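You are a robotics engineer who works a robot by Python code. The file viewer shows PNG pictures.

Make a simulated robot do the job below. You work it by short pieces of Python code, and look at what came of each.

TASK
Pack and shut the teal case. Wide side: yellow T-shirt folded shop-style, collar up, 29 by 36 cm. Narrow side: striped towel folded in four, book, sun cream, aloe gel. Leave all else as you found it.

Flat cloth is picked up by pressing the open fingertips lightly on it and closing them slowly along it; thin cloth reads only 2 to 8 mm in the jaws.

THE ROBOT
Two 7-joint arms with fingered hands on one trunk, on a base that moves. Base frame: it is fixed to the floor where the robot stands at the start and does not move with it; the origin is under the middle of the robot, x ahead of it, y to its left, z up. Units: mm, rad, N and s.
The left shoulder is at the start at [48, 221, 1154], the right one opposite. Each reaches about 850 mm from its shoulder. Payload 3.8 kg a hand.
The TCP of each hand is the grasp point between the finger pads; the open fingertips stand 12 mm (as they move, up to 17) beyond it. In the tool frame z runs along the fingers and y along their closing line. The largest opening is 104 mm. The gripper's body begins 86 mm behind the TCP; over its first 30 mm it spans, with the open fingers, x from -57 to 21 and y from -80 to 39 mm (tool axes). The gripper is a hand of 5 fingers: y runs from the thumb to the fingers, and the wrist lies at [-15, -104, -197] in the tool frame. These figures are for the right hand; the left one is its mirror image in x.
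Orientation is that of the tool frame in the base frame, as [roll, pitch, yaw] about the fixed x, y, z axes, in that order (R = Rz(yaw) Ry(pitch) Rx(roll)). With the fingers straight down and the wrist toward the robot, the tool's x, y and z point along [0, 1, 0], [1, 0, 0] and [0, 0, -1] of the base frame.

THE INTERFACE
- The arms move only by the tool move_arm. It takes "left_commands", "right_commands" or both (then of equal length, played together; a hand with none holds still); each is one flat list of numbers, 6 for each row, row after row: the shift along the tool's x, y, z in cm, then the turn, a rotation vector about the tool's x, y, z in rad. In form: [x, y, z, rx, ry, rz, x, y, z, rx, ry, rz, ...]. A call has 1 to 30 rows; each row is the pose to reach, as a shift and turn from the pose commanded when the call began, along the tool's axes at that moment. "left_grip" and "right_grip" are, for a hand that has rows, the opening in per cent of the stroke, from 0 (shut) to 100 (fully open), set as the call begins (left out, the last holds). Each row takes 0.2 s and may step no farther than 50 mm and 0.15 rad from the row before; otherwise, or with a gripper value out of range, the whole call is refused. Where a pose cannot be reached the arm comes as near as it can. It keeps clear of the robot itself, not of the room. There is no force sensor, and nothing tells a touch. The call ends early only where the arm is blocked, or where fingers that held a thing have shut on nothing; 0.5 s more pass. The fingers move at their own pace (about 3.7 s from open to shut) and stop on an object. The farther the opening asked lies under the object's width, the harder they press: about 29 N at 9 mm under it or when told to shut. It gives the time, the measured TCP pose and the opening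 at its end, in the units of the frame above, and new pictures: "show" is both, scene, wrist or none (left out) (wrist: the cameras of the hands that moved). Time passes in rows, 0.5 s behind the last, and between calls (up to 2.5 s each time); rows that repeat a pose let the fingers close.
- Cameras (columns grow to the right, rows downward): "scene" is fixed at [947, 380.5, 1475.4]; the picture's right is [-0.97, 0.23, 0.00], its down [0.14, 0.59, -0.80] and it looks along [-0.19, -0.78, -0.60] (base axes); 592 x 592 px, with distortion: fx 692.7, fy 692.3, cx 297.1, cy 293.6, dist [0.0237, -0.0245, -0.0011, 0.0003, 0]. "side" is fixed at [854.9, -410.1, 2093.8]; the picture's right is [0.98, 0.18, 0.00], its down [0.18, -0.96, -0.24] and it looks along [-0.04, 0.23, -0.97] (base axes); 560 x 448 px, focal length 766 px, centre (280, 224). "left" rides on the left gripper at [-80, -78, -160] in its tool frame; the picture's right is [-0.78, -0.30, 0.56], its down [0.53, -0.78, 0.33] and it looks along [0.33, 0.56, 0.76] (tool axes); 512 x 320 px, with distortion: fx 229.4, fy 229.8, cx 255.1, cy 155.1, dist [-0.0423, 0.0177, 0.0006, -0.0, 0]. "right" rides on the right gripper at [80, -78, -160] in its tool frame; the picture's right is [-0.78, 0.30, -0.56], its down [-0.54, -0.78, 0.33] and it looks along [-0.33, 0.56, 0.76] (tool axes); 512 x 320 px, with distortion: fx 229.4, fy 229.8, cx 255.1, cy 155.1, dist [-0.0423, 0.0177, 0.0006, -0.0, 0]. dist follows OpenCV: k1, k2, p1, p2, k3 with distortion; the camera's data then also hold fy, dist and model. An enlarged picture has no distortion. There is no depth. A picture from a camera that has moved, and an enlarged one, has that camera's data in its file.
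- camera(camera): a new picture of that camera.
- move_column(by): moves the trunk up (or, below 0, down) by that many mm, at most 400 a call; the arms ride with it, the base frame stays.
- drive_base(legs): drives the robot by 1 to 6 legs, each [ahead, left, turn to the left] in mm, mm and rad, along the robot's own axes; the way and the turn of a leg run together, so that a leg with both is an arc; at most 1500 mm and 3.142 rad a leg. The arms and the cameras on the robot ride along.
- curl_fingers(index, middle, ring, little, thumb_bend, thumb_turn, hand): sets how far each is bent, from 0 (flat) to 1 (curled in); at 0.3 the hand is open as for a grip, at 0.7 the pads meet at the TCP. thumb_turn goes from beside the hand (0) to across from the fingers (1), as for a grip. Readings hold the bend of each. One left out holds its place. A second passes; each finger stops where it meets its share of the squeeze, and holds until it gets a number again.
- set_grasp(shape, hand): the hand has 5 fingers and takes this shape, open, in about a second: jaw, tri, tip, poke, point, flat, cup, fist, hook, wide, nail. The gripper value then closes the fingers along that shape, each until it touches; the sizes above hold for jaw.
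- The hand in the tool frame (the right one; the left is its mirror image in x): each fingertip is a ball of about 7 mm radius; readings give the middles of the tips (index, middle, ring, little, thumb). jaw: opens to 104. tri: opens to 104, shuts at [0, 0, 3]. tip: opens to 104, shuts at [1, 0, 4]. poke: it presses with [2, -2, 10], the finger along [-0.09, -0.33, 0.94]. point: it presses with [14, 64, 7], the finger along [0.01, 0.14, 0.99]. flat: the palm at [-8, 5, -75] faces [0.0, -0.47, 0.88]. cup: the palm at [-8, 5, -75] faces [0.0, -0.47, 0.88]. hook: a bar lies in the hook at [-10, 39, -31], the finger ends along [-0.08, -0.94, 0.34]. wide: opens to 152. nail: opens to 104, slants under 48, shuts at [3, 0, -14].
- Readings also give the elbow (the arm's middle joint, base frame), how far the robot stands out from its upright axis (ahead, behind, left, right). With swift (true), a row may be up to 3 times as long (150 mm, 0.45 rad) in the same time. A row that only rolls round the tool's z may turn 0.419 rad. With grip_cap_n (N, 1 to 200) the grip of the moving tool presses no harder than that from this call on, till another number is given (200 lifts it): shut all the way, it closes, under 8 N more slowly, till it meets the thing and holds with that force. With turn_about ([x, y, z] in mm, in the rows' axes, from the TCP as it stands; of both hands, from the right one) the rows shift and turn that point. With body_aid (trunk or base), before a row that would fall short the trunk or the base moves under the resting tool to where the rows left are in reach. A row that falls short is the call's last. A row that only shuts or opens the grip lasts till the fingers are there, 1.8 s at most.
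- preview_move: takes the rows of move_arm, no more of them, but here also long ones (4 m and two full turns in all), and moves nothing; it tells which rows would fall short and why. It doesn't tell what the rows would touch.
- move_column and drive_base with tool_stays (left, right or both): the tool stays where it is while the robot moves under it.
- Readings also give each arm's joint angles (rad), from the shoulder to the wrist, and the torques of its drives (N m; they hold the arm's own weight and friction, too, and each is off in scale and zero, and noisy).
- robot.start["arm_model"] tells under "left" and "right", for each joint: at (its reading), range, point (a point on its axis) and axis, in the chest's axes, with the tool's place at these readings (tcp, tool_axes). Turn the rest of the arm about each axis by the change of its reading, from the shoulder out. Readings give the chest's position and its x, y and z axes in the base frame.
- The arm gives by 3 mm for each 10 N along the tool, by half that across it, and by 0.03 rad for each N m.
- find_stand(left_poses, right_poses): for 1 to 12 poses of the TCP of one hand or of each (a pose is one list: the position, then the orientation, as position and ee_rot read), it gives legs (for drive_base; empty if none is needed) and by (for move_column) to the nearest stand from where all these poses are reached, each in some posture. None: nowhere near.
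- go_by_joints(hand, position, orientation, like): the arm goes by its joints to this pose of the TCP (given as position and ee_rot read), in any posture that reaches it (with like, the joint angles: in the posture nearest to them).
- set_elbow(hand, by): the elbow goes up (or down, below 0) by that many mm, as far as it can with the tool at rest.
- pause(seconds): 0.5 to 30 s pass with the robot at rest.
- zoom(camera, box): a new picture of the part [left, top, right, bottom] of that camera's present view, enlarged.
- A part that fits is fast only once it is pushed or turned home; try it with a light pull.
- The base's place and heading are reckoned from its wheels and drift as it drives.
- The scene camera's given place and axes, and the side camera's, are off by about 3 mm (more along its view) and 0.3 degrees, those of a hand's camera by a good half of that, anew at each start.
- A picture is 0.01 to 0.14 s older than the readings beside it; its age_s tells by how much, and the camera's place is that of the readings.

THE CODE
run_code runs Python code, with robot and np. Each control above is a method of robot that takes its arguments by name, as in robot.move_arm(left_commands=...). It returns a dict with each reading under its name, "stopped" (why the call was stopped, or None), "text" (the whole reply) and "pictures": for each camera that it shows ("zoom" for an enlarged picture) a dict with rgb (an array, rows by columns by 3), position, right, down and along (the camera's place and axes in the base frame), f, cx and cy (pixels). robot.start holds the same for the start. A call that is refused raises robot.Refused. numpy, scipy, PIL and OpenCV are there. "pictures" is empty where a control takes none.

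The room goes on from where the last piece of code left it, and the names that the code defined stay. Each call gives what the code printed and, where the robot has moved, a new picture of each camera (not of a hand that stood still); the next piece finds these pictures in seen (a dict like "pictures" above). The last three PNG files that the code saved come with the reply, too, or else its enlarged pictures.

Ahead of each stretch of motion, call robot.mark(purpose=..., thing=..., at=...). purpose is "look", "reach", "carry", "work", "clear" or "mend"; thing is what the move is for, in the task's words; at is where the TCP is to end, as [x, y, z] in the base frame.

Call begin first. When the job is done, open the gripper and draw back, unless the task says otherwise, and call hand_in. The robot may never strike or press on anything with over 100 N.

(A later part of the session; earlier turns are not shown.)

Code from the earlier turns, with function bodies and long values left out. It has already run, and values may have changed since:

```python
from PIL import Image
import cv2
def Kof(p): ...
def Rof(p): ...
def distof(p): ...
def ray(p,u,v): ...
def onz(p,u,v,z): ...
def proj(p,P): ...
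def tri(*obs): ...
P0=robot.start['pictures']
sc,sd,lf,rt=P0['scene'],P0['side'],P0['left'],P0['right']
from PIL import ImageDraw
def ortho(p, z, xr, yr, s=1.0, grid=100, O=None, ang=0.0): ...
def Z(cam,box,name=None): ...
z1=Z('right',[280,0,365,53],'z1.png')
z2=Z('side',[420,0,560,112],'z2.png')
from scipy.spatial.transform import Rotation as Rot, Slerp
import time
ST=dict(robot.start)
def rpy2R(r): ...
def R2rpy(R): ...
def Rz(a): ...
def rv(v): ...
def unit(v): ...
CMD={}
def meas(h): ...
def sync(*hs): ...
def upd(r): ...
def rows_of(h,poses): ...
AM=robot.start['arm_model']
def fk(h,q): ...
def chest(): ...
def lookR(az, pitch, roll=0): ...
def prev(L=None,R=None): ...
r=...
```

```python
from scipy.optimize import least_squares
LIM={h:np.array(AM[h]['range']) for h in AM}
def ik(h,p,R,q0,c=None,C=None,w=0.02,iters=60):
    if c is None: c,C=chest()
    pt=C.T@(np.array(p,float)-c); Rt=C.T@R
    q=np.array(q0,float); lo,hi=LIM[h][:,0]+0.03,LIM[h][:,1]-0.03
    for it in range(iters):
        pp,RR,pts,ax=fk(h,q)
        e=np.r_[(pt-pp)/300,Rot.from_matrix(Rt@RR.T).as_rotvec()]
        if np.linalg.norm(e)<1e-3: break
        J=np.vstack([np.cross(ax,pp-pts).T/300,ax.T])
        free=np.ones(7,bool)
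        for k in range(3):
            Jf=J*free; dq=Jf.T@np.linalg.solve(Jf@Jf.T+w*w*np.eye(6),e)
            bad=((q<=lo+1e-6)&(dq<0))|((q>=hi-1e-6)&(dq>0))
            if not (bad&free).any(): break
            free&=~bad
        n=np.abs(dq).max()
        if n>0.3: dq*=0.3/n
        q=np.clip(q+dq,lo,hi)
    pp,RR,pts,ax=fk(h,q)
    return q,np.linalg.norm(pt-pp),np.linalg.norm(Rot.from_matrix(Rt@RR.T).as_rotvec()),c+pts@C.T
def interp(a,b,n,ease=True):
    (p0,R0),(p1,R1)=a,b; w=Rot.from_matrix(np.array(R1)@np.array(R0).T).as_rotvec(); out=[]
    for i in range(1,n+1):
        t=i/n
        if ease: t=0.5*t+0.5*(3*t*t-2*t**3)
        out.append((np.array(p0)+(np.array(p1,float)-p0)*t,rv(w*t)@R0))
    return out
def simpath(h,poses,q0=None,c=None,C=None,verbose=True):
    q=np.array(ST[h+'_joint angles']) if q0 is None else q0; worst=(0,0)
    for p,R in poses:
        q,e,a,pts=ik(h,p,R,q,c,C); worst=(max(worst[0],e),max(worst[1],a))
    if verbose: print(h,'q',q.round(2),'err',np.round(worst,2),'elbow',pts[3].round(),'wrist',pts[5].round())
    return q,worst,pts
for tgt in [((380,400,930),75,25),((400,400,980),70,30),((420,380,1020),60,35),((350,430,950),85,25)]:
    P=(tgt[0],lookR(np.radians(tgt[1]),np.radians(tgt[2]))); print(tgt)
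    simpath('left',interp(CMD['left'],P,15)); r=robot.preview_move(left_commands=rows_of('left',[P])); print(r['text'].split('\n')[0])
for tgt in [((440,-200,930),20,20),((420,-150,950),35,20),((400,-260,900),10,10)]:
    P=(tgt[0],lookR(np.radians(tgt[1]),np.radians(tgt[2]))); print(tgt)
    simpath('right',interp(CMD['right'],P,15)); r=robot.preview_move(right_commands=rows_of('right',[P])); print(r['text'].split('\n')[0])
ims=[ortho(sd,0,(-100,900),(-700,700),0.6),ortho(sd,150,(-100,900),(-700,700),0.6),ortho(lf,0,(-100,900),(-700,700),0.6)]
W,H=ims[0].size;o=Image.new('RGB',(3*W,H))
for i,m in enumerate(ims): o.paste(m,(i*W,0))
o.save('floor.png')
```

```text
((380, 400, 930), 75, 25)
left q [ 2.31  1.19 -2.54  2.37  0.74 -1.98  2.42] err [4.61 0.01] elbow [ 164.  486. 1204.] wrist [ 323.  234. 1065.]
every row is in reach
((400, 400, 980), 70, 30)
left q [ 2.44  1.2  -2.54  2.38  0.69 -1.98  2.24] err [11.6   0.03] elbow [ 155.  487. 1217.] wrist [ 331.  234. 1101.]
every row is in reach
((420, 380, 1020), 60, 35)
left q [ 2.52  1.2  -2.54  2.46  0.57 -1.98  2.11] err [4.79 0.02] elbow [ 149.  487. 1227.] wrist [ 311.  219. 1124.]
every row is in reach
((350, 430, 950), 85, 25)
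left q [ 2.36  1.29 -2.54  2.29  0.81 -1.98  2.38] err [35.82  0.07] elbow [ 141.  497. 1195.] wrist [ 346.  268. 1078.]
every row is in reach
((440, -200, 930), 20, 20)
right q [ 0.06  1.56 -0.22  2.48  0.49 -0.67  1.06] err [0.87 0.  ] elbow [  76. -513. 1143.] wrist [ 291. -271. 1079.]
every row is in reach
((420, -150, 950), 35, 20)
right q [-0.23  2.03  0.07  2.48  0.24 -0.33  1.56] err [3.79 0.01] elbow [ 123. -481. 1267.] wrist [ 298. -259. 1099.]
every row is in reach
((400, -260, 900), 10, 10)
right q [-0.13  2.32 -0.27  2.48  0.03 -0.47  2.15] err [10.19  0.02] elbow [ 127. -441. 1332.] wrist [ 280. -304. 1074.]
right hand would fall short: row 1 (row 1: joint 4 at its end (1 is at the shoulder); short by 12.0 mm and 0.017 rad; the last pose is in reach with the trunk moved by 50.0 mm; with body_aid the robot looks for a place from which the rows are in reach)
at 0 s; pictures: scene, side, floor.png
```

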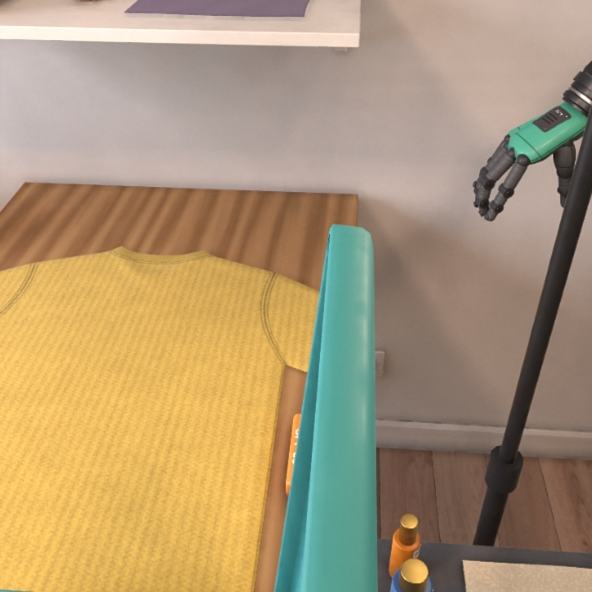

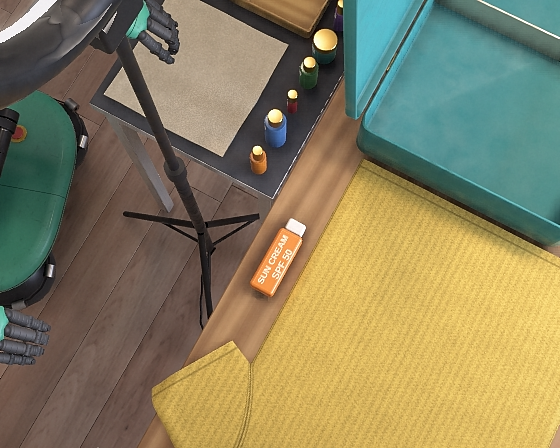

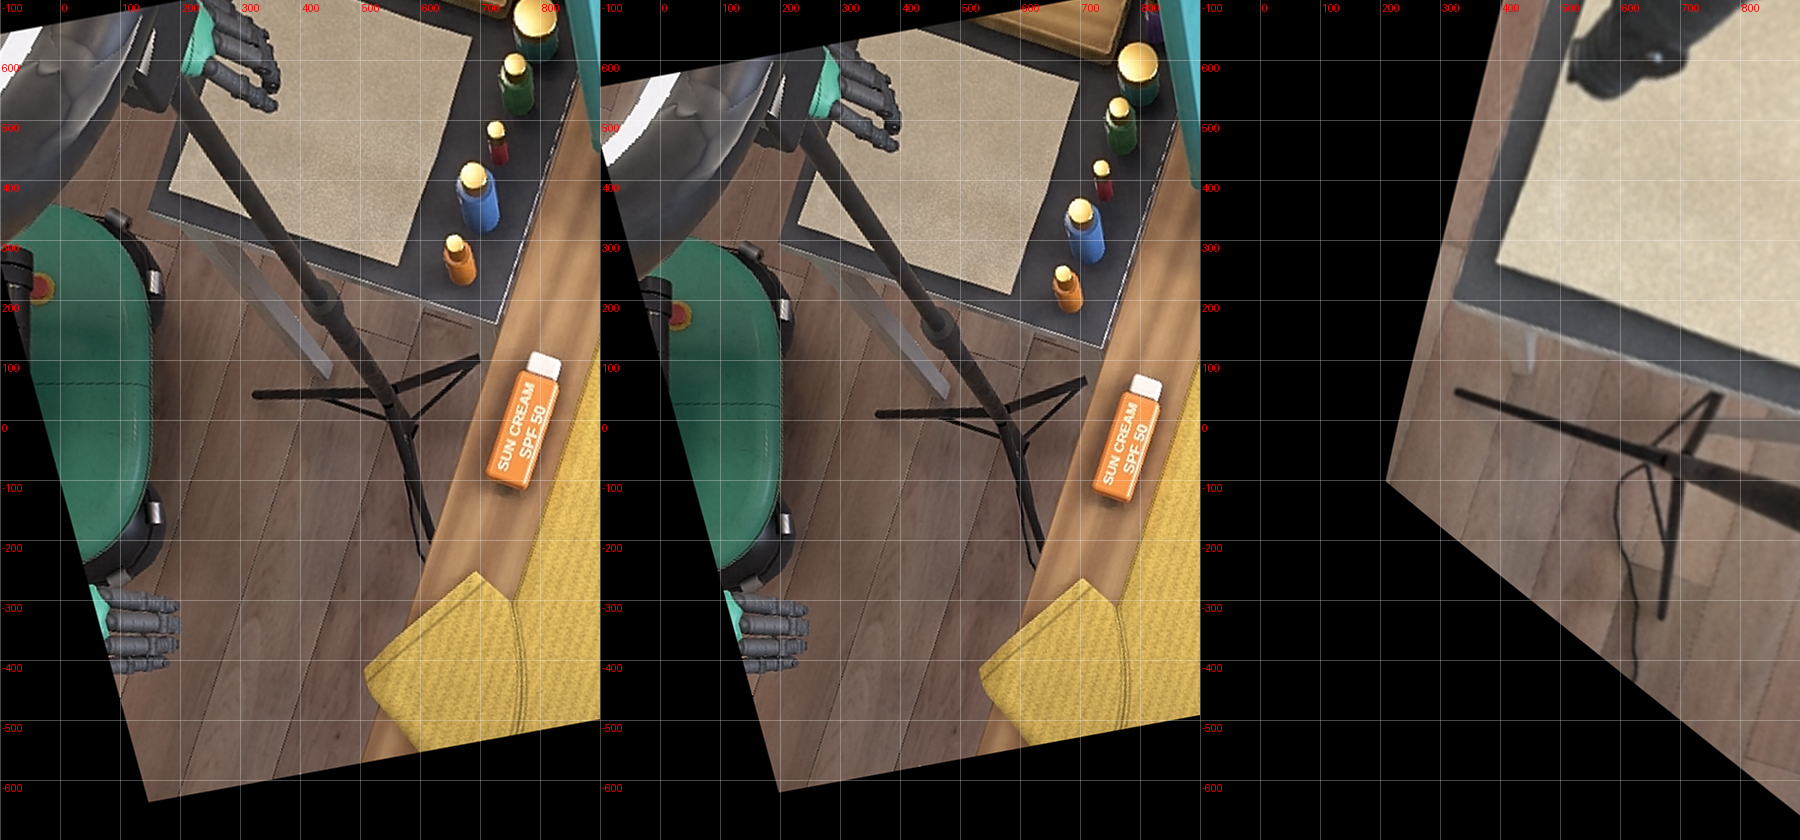

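```python
CAMT={'left':dict(p=[-80,-78,-160],right=[-0.78,-0.30,0.56],down=[0.53,-0.78,0.33],along=[0.33,0.56,0.76]),
      'right':dict(p=[80,-78,-160],right=[-0.78,0.30,-0.56],down=[-0.54,-0.78,0.33],along=[-0.33,0.56,0.76])}
def vcam(h,p,R):
    c=CAMT[h]; d=dict(P0[h]); d.update(position=np.array(p)+R@np.array(c['p']),right=R@unit(c['right']),down=R@unit(c['down']),along=R@unit(c['along'])); return d
mk=Image.new('L',(512,320),255); ImageDraw.Draw(mk).polygon([(0,208),(55,212),(130,145),(190,112),(255,138),(250,160),(215,175),(300,255),(298,292),(175,240),(120,320),(0,320)],fill=0)
MASK={'left':np.array(mk)>0}; MASK['right']=MASK['left'][:,::-1]
def vis(h,p,R,P):
    uv=proj(vcam(h,p,R),P); ok=(uv[:,0]>=0)&(uv[:,0]<511)&(uv[:,1]>=0)&(uv[:,1]<319)
    o=np.zeros(len(P),bool); o[ok]=MASK[h][uv[ok,1].astype(int),uv[ok,0].astype(int)]; return o
G=np.array([(x,y,z) for x in range(-450,451,100) for y in range(450,1551,100) for z in (0,500) if not(z and y<600)])
res=[]
for az in range(30,111,20):
  for pt in (0,15,30,45):
    for ro in (0,45,90,135,180):
        R=lookR(np.radians(az),np.radians(pt),np.radians(ro)); w=np.array([370,250,1130.]); p=w-R@np.array([15,-104,-197])
        res.append((vis('left',p,R,G).mean().round(2),az,pt,ro,p.round()))
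res.sort(key=lambda t:-t[0])
for t in res[:14]: print(t)
print([t[:4] for t in res if t[3]==0][:4]); print([t[:4] for t in res if t[3]==90][:4]);print([t[:4] for t in res if t[1]==50][:4])
```

```text
(np.float64(0.94), 110, 15, 180, array([304., 389., 968.]))
(np.float64(0.92), 110, 15, 135, array([310., 382., 961.]))
(np.float64(0.9), 110, 15, 90, array([321., 382., 957.]))
(np.float64(0.89), 110, 15, 0, array([332., 397., 967.]))
(np.float64(0.86), 110, 15, 45, array([330., 389., 960.]))
(np.float64(0.85), 110, 0, 180, array([320., 344., 934.]))
(np.float64(0.84), 110, 30, 45, array([ 317.,  425., 1003.]))
(np.float64(0.82), 90, 15, 90, array([369., 391., 957.]))
(np.float64(0.82), 110, 30, 90, array([ 307.,  420., 1000.]))
(np.float64(0.81), 110, 0, 0, array([349., 353., 933.]))
(np.float64(0.81), 110, 0, 135, array([326., 337., 929.]))
(np.float64(0.81), 110, 30, 0, array([ 320.,  432., 1011.]))
(np.float64(0.81), 110, 30, 180, array([ 291.,  423., 1013.]))
(np.float64(0.8), 90, 15, 135, array([359., 395., 961.]))
[(np.float64(0.89), 110, 15, 0), (np.float64(0.81), 110, 0, 0), (np.float64(0.81), 110, 30, 0), (np.float64(0.67), 90, 15, 0)]
[(np.float64(0.9), 110, 15, 90), (np.float64(0.82), 90, 15, 90), (np.float64(0.82), 110, 30, 90), (np.float64(0.71), 90, 0, 90)]
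[(np.float64(0.32), 50, 0, 90), (np.float64(0.31), 50, 0, 45), (np.float64(0.3), 50, 0, 0), (np.float64(0.27), 50, 0, 135)]
at 0 s; pictures: none, as the robot has not moved
```

```python
T0=time.time()
for w,az,pt,ro in [((370,250,1130),100,15,45),((330,300,1100),100,15,45),((300,330,1080),105,12,30),((330,300,1160),100,10,45),((330,280,1160),100,5,0)]:
    R=lookR(np.radians(az),np.radians(pt),np.radians(ro)); p=np.array(w)-R@np.array([15,-104,-197])
    path=interp(CMD['left'],(p,R),18); print(w,az,pt,ro,p.round(),vis('left',p,R,G).mean().round(2))
    simpath('left',path); r=robot.preview_move(left_commands=rows_of('left',path)); print(r['text'].split('\n')[0][:300])
for tgt in [((440,-200,1000),20,10),((440,-170,1000),25,15)]:
    P=(tgt[0],lookR(np.radians(tgt[1]),np.radians(tgt[2]))); print(tgt)
    path=interp(CMD['right'],P,18);simpath('right',path); r=robot.preview_move(right_commands=rows_of('right',path)); print(r['text'].split('\n')[0][:300])
```

```text
(370, 250, 1130) 100 15 45 [355. 393. 960.] 0.81
left q [ 2.47  1.17 -2.48  2.24  1.18 -1.98  1.82] err [0.17 0.  ] elbow [ 159.  483. 1228.] wrist [ 370.  250. 1130.]
every row is in reach
(330, 300, 1100) 100 15 45 [315. 443. 930.] 0.8
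left q [ 2.44  1.48 -2.54  2.29  0.87 -1.98  1.64] err [16.34  0.02] elbow [  97.  510. 1166.] wrist [ 342.  302. 1092.]
every row is in reach
(300, 330, 1080) 105 12 30 [277. 466. 904.] 0.83
left q [ 1.01  1.72 -1.18  2.39  0.87 -1.95  1.96] err [1.153e+01 1.000e-02] elbow [  43.  514. 1173.] wrist [ 300.  330. 1080.]
every row is in reach
(330, 300, 1160) 100 10 45 [317. 428. 978.] 0.81
left q [ 2.61  1.41 -2.54  2.26  1.08 -1.98  1.61] err [3.163e+01 3.000e-02] elbow [ 106.  507. 1189.] wrist [ 357.  297. 1148.]
left hand would fall short: row 17, 18 (row 17: joint 3, 6 at its end (1 is at the shoulder); short by 18.0 mm and 0.052 rad; another posture of the arm reaches the last pose; with body_aid the robot looks for a place from which the rows are in reach)
(330, 280, 1160) 100 5 0 [324. 402. 973.] 0.79
left q [ 2.59  1.28 -2.54  2.29  1.33 -1.98  2.59] err [3.338e+01 2.000e-02] elbow [ 130.  496. 1216.] wrist [ 357.  268. 1148.]
left hand would fall short: row 16, 17, 18 (row 16: joint 3, 6 at its end (1 is at the shoulder); short by 3.0 mm and 0.017 rad; another posture of the arm reaches the last pose; with body_aid the robot looks for a place from which the rows are in reach)
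((440, -200, 1000), 20, 10)
right q [ 0.03  2.22  0.06  2.44  1.1  -0.44  1.15] err [0.2 0. ] elbow [  96. -453. 1328.] wrist [ 316. -261. 1176.]
every row is in reach
((440, -170, 1000), 25, 15)
right q [-0.07  2.08  0.16  2.47  0.9  -0.48  1.21] err [0.2 0. ] elbow [ 106. -473. 1293.] wrist [ 309. -248. 1164.]
every row is in reach
at 0 s; pictures: scene, side
```

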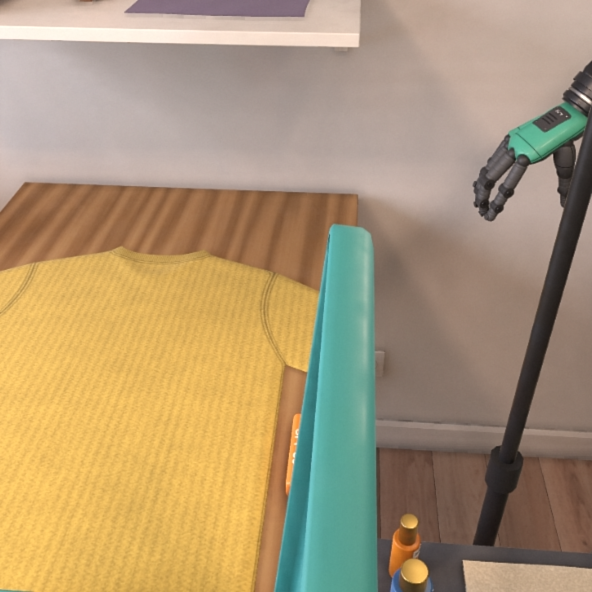

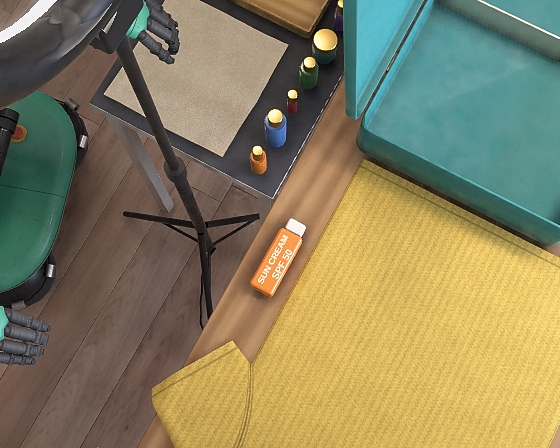

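```python
PICS=[]
def run(L=None,R=None,lg=None,rg=None,show=None,quiet=False,**kw):
    n=len(L if L is not None else R)
    if L is not None and R is not None:
        n=max(len(L),len(R)); L=list(L)+[L[-1]]*(n-len(L)); R=list(R)+[R[-1]]*(n-len(R))
    k=int(np.ceil(n/30)); b=[round(i*n/k) for i in range(k+1)]
    for j in range(k):
        a=dict(kw)
        if L is not None:
            a['left_commands']=rows_of('left',L[b[j]:b[j+1]])
            if lg is not None and j==0: a['left_grip']=lg
        if R is not None:
            a['right_commands']=rows_of('right',R[b[j]:b[j+1]])
            if rg is not None and j==0: a['right_grip']=rg
        if show and j==k-1: a['show']=show
        r=upd(robot.move_arm(**a))
        if L is not None: CMD['left']=(np.array(L[b[j+1]-1][0],float),L[b[j+1]-1][1])
        if R is not None: CMD['right']=(np.array(R[b[j+1]-1][0],float),R[b[j+1]-1][1])
        if r['stopped']:
            print('STOPPED',r['stopped']); print(r['text']); raise RuntimeError('stopped')
    if not quiet: rep(*[h for h,x in(('left',L),('right',R)) if x is not None])
    extra=[k for k in r if k not in robot.start and k!='pictures']
    if extra: print({k:r[k] for k in extra})
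    return r
def rep(*hs):
    for h in (hs or('left','right')):
        p,R=meas(h); e=p-CMD[h][0]; a=np.linalg.norm(Rot.from_matrix(R@CMD[h][1].T).as_rotvec())
        print(h,'p',p,'err',e.round(1),round(a,3),'w',ST[h+'_grip_width'],'q',np.round(ST[h+'_joint angles'],2),'elb',ST[h+'_elbow'],'t',ST['clock'])
Lp=(np.array([355,393,960.]),lookR(np.radians(100),np.radians(15),np.radians(45)))
Rp=(np.array([420,-200,975.]),lookR(np.radians(20),np.radians(5)))
L=interp(CMD['left'],Lp,16);R=interp(CMD['right'],Rp,16)
r=robot.preview_move(left_commands=rows_of('left',L),right_commands=rows_of('right',R)); print(r['text'].split('\n')[:2])
if 'every row is in reach' in r['text']:
    robot.mark(purpose='look',thing='way round the table to the teal case',at=list(Lp[0]))
    r=run(L,R); print(r['text'])
```

```text
['every row is in reach', 'left fingertips at the last pose, as now bent (base frame): [[386.0, 442.0, 960.0], [373.0, 450.0, 968.0], [362.0, 456.0, 979.0], [356.0, 454.0, 1003.0], [326.0, 342.0, 954.0]]']
left p [355.  392.8 960.7] err [ 0.  -0.2  0.7] 0.005 w 103.7 q [ 2.41  1.19 -2.41  2.24  1.16 -2.01  1.8 ] elb [158.9, 485.1, 1218.9] t 3.9
right p [ 419.9 -200.1  974.8] err [-0.1 -0.1 -0.2] 0.003 w 103.7 q [-0.02  2.2   0.07  2.46  1.15 -0.49  1.1 ] elb [104.0, -454.9, 1322.1] t 3.9
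{"left joints allow a turn about the tool's z of": [3.665, -0.349], "right joints allow a turn about the tool's z of": [2.094, -0.175]}
clock: 3.9
left_position: [355.0, 392.8, 960.7]
left_ee_rot: [3.048, -0.508, 2.688]
left_grip_width: 103.7
left_shape: jaw
left_bend: [0.3, 0.3, 0.3, 0.3, 0.3, 0.97]
left_fingertips: [[-6.6, 58.0, 2.9], [11.0, 59.4, 3.9], [27.7, 59.5, 0.1], [43.1, 57.3, -19.8], [-0.3, -59.0, 2.2]]
left_joint angles: [2.409, 1.19, -2.407, 2.241, 1.162, -2.011, 1.805]
left_joint torques: [9.88, -5.3, 6.81, -0.81, -0.47, -0.86, 0.14]
left_elbow: [158.9, 485.1, 1218.9]
right_position: [419.9, -200.1, 974.8]
right_ee_rot: [3.056, 0.002, 1.921]
right_grip_width: 103.7
right_shape: jaw
right_bend: [0.3, 0.3, 0.3, 0.3, 0.3, 0.97]
right_fingertips: [[5.9, 58.0, 2.9], [-10.5, 58.7, 4.3], [-28.3, 59.1, -0.3], [-43.7, 57.2, -19.5], [0.5, -58.9, 1.8]]
right_joint angles: [-0.017, 2.204, 0.072, 2.461, 1.154, -0.494, 1.103]
right_joint torques: [5.98, 5.67, 4.18, -3.18, -0.3, 0.5, -0.09]
right_elbow: [104.0, -454.9, 1322.1]
left joints allow a turn about the tool's z of: [3.665, -0.349]
right joints allow a turn about the tool's z of: [2.094, -0.175]
trunk travel left (down, up): [-232.0, 225.0]
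robot x, y, heading: [-1.4, -1.7, 0.001]
stands out: [500.0, 320.0, 560.0, 530.0]
chest position: [8.7, 0.0, 1159.2]
chest axes: [[0.9911, 0.0001, -0.1332], [-0.0001, 1.0, 0.0001], [0.1332, -0.0001, 0.9911]]
at 4 s; pictures: scene, right, left, side
```

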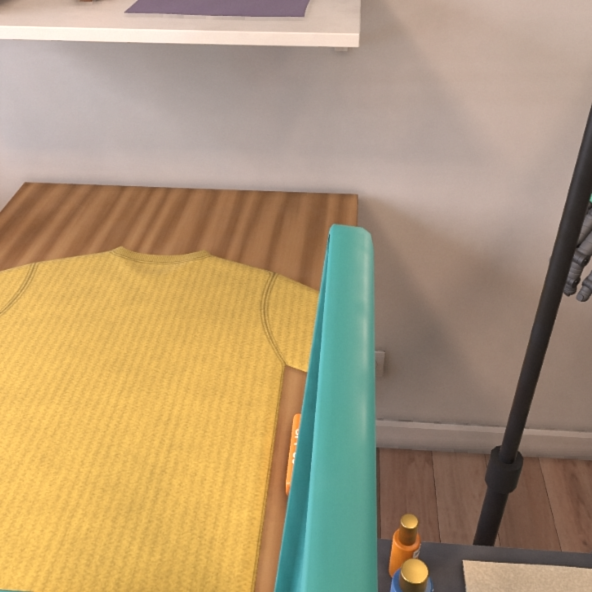

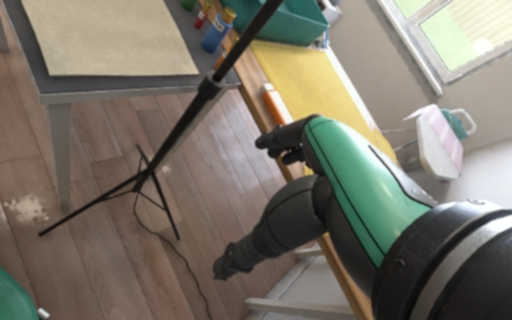

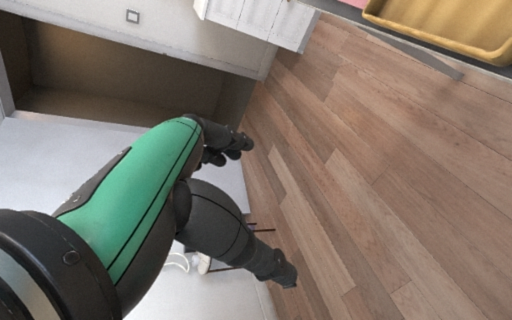

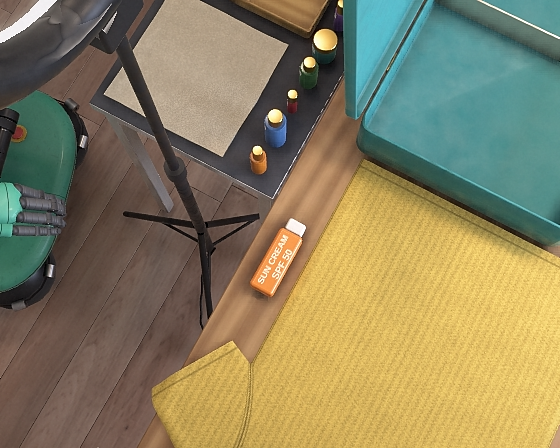

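```python
V1=dict(seen)
ANG=np.radians(-17.5); O=np.array([530.,-815.])
def toroom(P):
    P=np.array(P,float); Q=P.copy(); Q[...,:2]=(P[...,:2]-O)@Rz(ANG)[:2,:2]; return Q
def fromroom(Q):
    Q=np.array(Q,float); P=Q.copy(); P[...,:2]=Q[...,:2]@Rz(ANG)[:2,:2].T+O; return P
def level(p,f=420,W=1000,H=900,az=None,el=None):
    a=np.array(p['along']); az=np.arctan2(a[1],a[0]) if az is None else az; el=np.arcsin(a[2]) if el is None else el
    al=np.array([np.cos(az)*np.cos(el),np.sin(az)*np.cos(el),np.sin(el)]); ri=np.array([np.sin(az),-np.cos(az),0]); dn=np.cross(al,ri)
    U,V=np.meshgrid((np.arange(W)-W/2)/f,(np.arange(H)-H/2)/f)
    P=np.array(p['position'])+1000*(al+U.reshape(-1,1)*ri+V.reshape(-1,1)*dn)
    uv=proj(p,P).astype(np.float32)
    im=cv2.remap(np.ascontiguousarray(p['rgb']),uv[:,0].reshape(H,W),uv[:,1].reshape(H,W),cv2.INTER_CUBIC)
    return dict(rgb=im,position=p['position'],right=ri,down=dn,along=al,f=f,cx=W/2,cy=H/2)
def sv(p,n,s=1):
    im=Image.fromarray(p['rgb']) if isinstance(p,dict) else p
    if s!=1: im=im.resize((int(im.width*s),int(im.height*s)),Image.LANCZOS)
    im.save(n)
def cat(ims,n):
    ims=[Image.fromarray(m['rgb']) if isinstance(m,dict) else m for m in ims]
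    o=Image.new('RGB',(sum(m.width for m in ims),max(m.height for m in ims)));x=0
    for m in ims: o.paste(m,(x,0));x+=m.width
    o.save(n)
l1=level(V1['left'],350,850,850); r1=level(V1['right'],350,850,850)
cat([l1,r1],'lv.png')
cat([ortho(V1['left'],0,(-2200,1600),(-300,4200),0.2,500,O,ANG),ortho(P0['left'],0,(-2200,1600),(-300,4200),0.2,500,O,ANG)],'fl.png')
print(toroom([0,0]))
```

```text
[-750.54521049  617.90524112]
at 4 s; pictures: lv.png, fl.png
```

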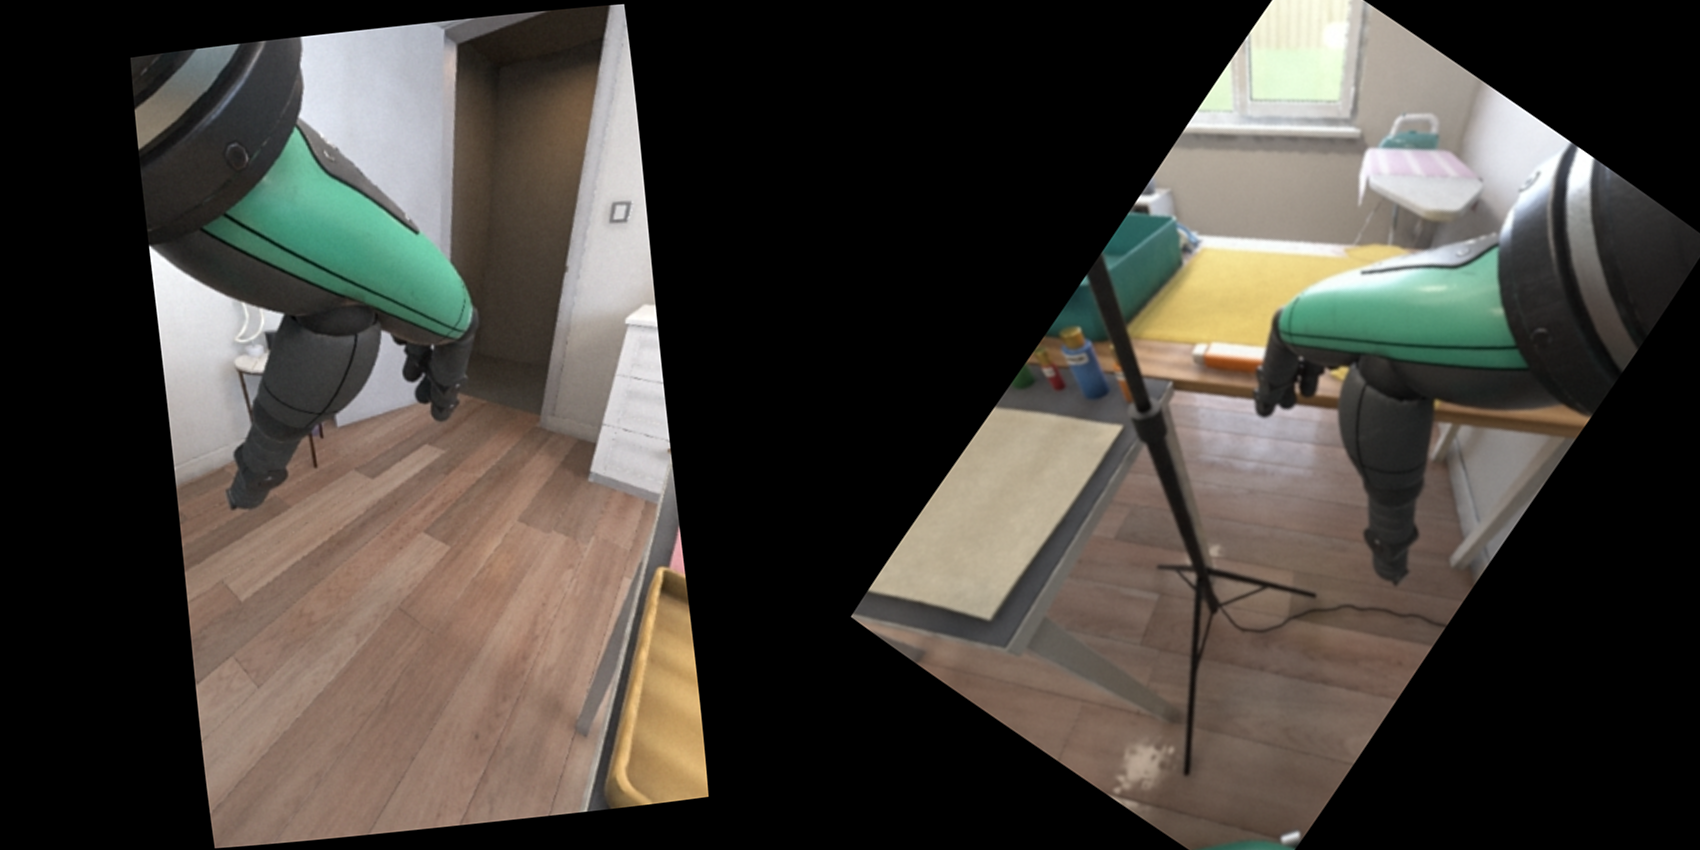

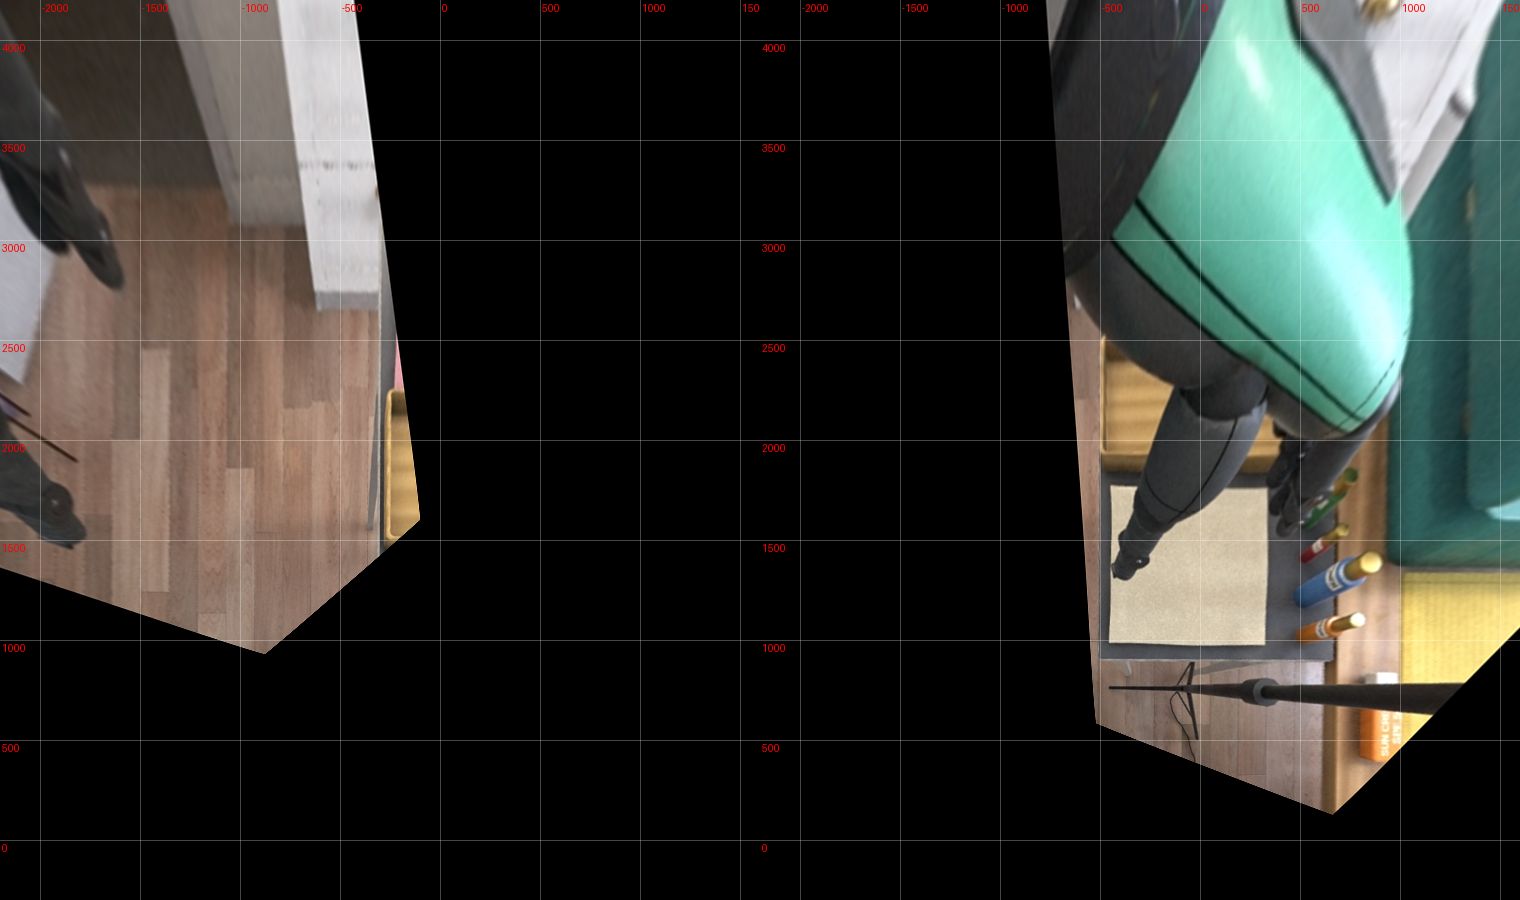

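```python
def basepose(): x,y,h=ST['robot x, y, heading']; return np.array([x,y]),h
def leg_to(p0,h0,p1,h1):
    th=h1-h0; d=Rz(-(h0+th/2))[:2,:2]@(np.array(p1)-p0)
    if abs(th)>1e-6: d=d*(th/2)/np.sin(th/2)
    return [float(d[0]),float(d[1]),float(th)]
def drive(*targets,**kw):
    p,h=basepose(); legs=[]
    for A,B,hd in targets:
        p1=fromroom([A,B]); h1=ANG+np.radians(hd); legs.append(leg_to(p,h,p1,h1)); p,h=p1,h1
    print('legs',np.round(legs,3).tolist())
    r=upd(robot.drive_base(legs=legs,**kw)); sync()
    p,h=basepose(); print('stopped',r['stopped'],'base room',toroom(p).round(),round(np.degrees(h-ANG),1),'t',ST['clock'])
    return r
robot.mark(purpose='reach',thing='working side of the teal case',at=[550,1030,975])
r=drive((-950,1950,0))
```

```text
legs [[7.338, 1354.114, -0.306]]
stopped None base room [-925. 1944.] -0.5 t 11.4
at 11 s; pictures: scene, right, left, side
```

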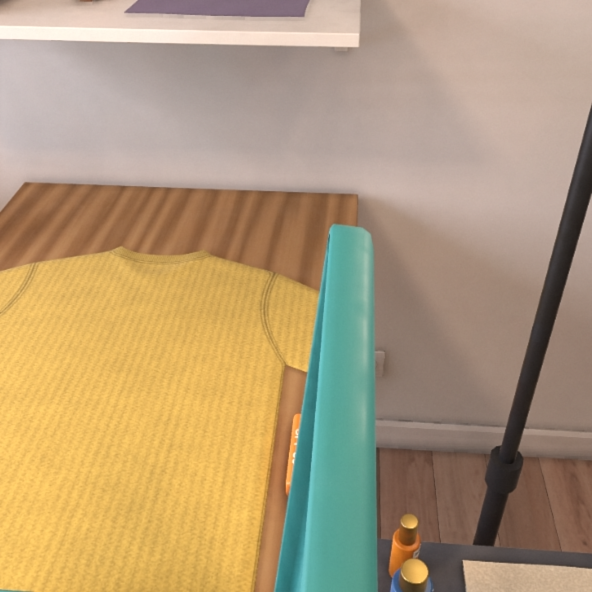

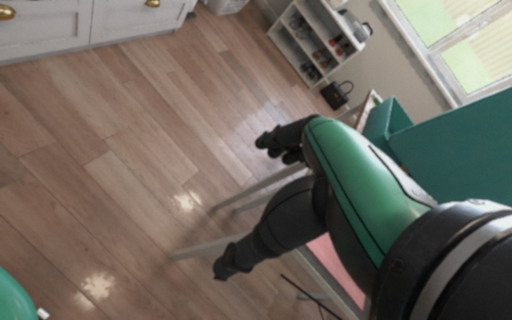

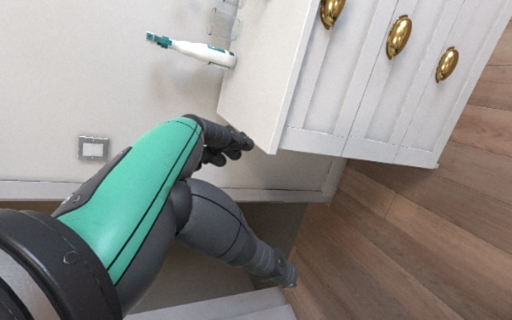

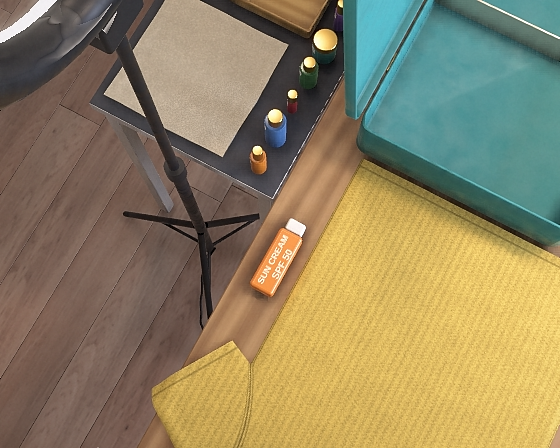

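```python
V2=dict(seen)
cat([level(V2['left'],350,850,850),level(V2['right'],350,850,850)],'lv.png')
cat([ortho(V2['right'],0,(-1000,3200),(500,3500),0.22,500,O,ANG),ortho(V2['right'],782,(-600,1400),(500,2500),0.33,200,O,ANG)],'fl.png')
z=Z('right',[300,40,460,160]); sv(level(z,1200,1100,900),'z1.png')
print(ST['stands out'])
```

```text
[500.0, 320.0, 560.0, 530.0]
at 11 s; pictures: lv.png, fl.png, z1.png
```

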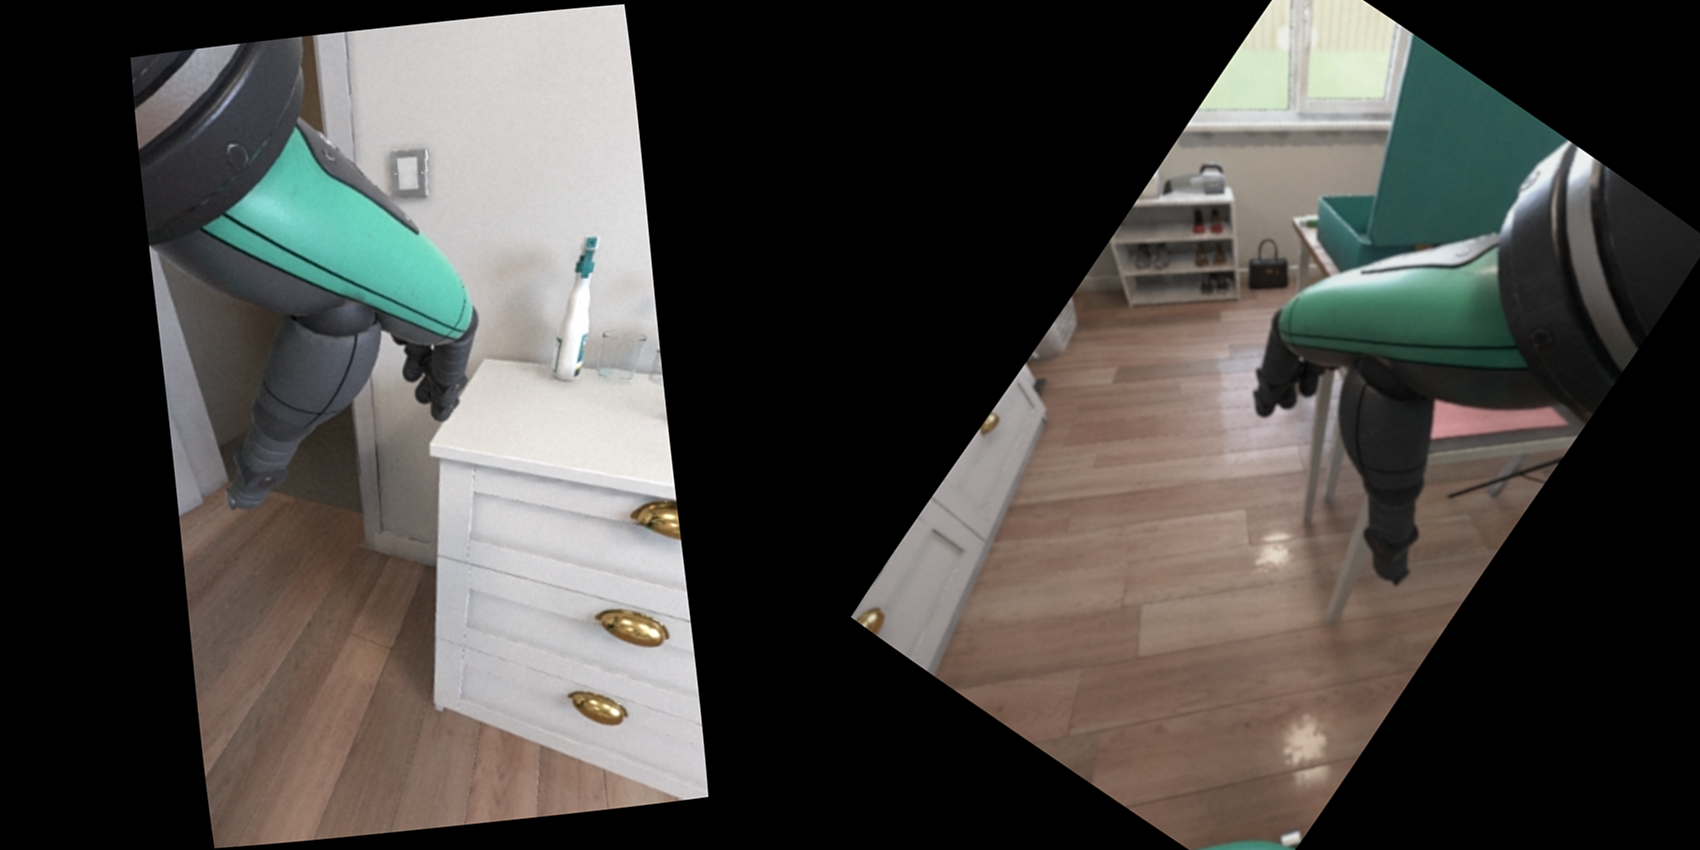

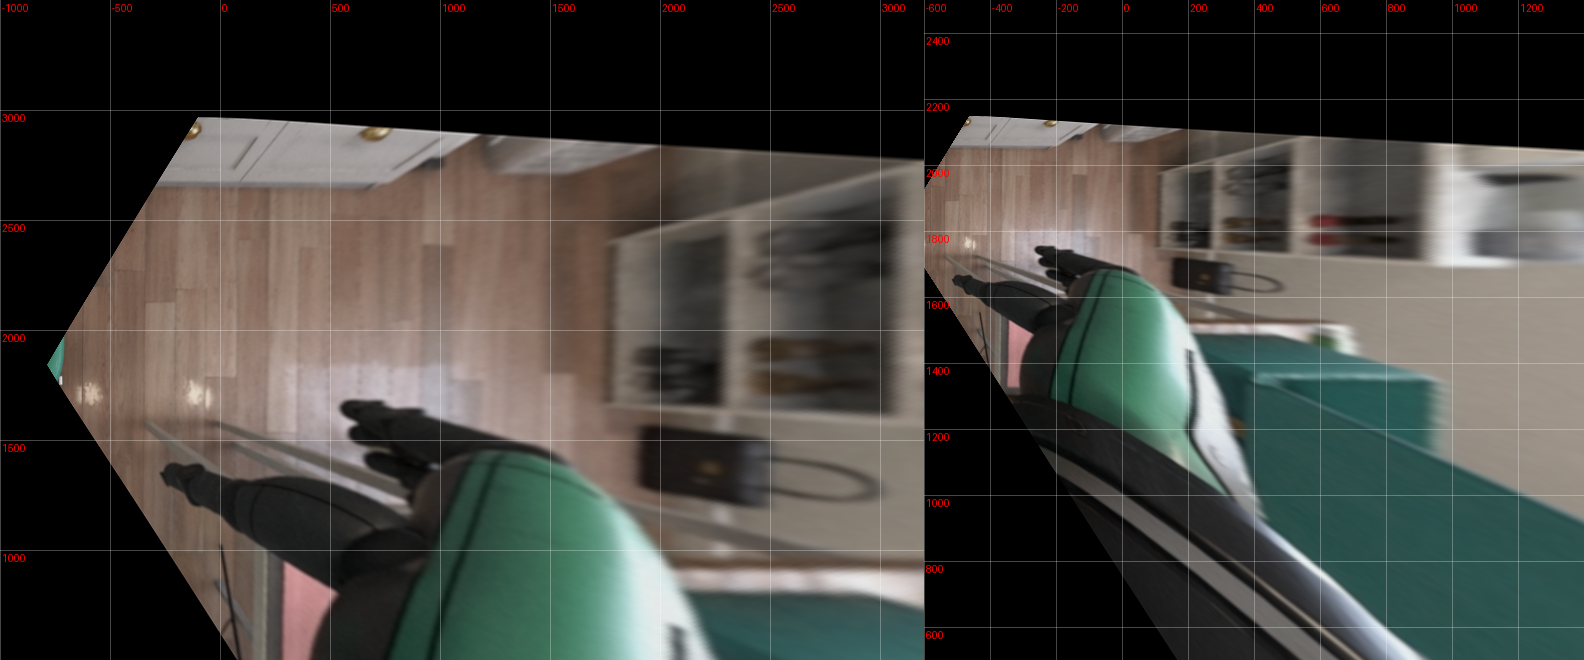

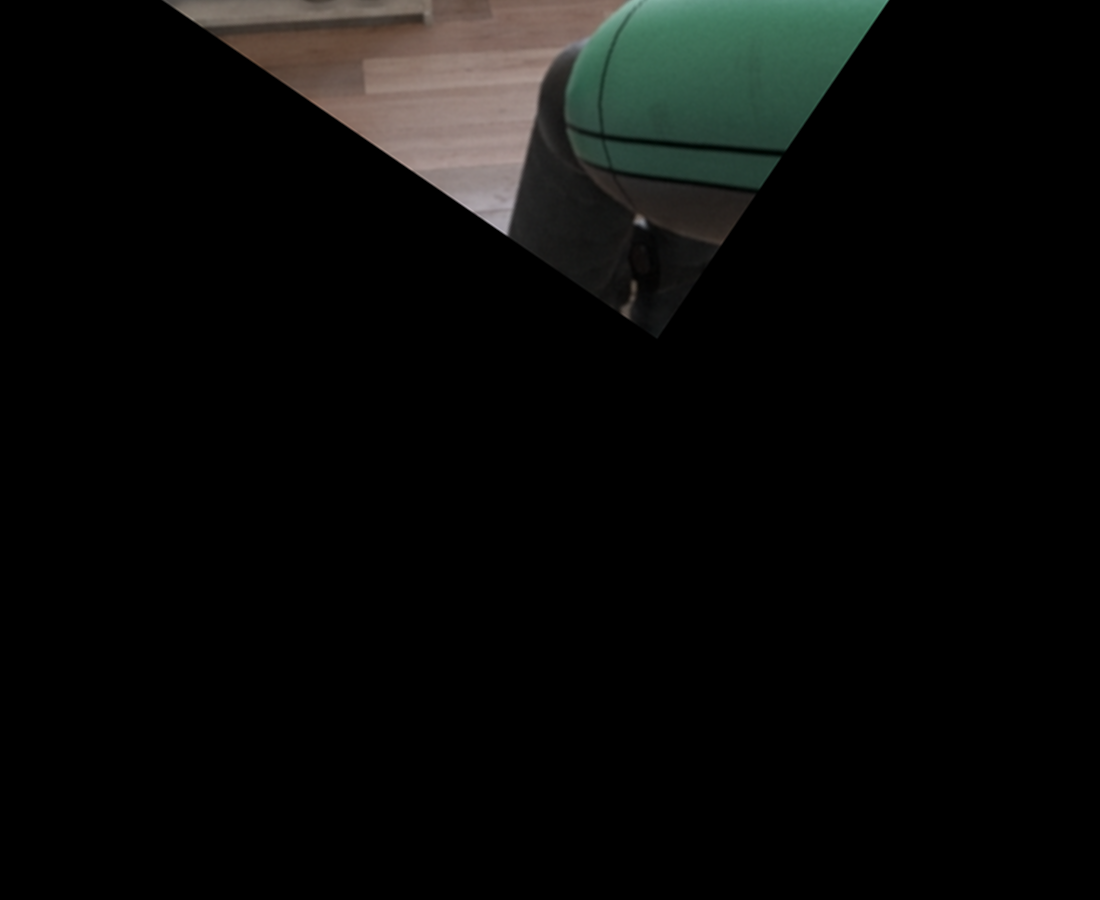

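```python
def body(p,R):
    b,h=basepose(); return (np.r_[b,0]+Rz(h)@np.array(p,float),Rz(h)@R)
def tobody(P):
    b,h=basepose(); return (np.array(P,float)-np.r_[b,0])@Rz(h)
def pv(L=None,R=None):
    ok=True
    n=max(len(x) for x in (L,R) if x is not None)
    idx=np.arange(n) if n<=30 else np.unique(np.round(np.linspace(0,n-1,30)).astype(int))
    kw={}
    if L is not None: kw['left_commands']=rows_of('left',[L[min(i,len(L)-1)] for i in idx])
    if R is not None: kw['right_commands']=rows_of('right',[R[min(i,len(R)-1)] for i in idx])
    r=robot.preview_move(**kw)
    bad=[l for l in r['text'].split('\n') if 'fingertips at' not in l and 'every row is in reach' not in l]
    for l in bad: print('PV',l[:420])
    return 'every row is in reach' in r['text']
Lp=body((470,170,1030),lookR(np.radians(-15),np.radians(12)))
L=interp(CMD['left'],Lp,18); simpath('left',L)
if pv(L):
    robot.mark(purpose='reach',thing='working side of the teal case',at=list(fromroom([1330,2100,1030])))
    run(L); print(ST['stands out'])
    r=drive((-500,2040,0),(800,2060,-10))
```

```text
left q [ 2.48  1.22 -2.21  2.36  1.08 -0.93  1.07] err [0.13 0.  ] elbow [ 525. 1739. 1226.] wrist [ 620. 1424. 1201.]
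left p [ 731.6 1333.  1030.4] err [-0.3 -0.6  0.4] 0.003 w 103.7 q [ 2.36  1.25 -2.08  2.36  1.08 -0.97  1.04] elb [526.9, 1740.1, 1213.0] t 15.6
{"left joints allow a turn about the tool's z of": [3.84, -2.094]}
[540.0, 320.0, 560.0, 530.0]
legs [[424.716, 97.752, 0.01], [1294.953, 133.396, -0.175]]
stopped None base room [ 808. 2071.] -9.8 t 29.0
at 29 s; pictures: scene, right, left, side
```

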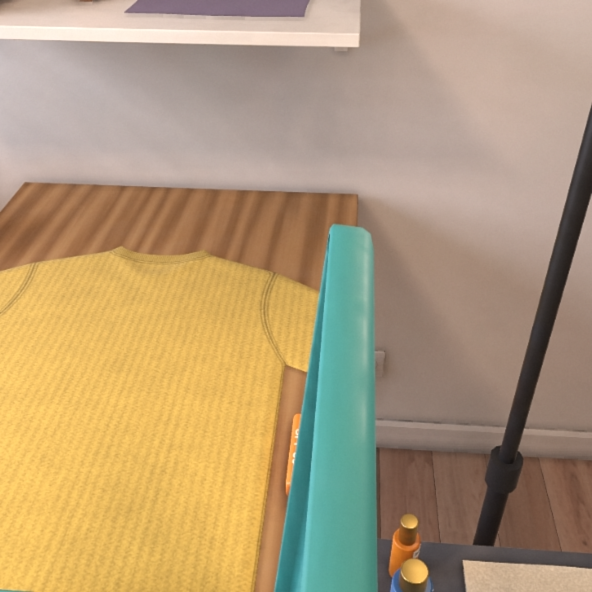

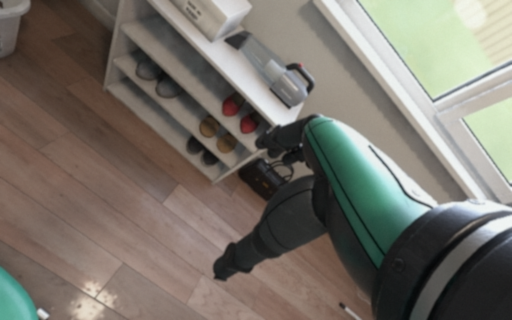

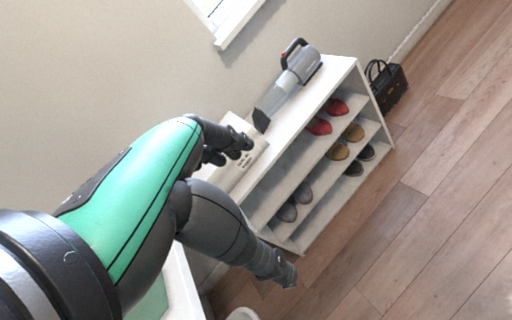

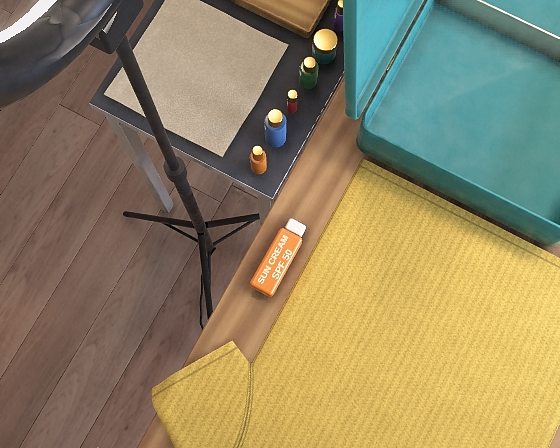

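```python
V3=dict(seen)
cat([ortho(V3['left'],0,(400,2400),(-200,3200),0.25,200,O,ANG),ortho(V3['right'],0,(400,2400),(-200,3200),0.25,200,O,ANG)],'fl.png')
cat([P0['side'],V3['side'],Image.fromarray(np.clip(3*np.abs(P0['side']['rgb'].astype(int)-V3['side']['rgb']),0,255).astype(np.uint8))],'d.png')
```

```text
at 29 s; pictures: fl.png, d.png
```

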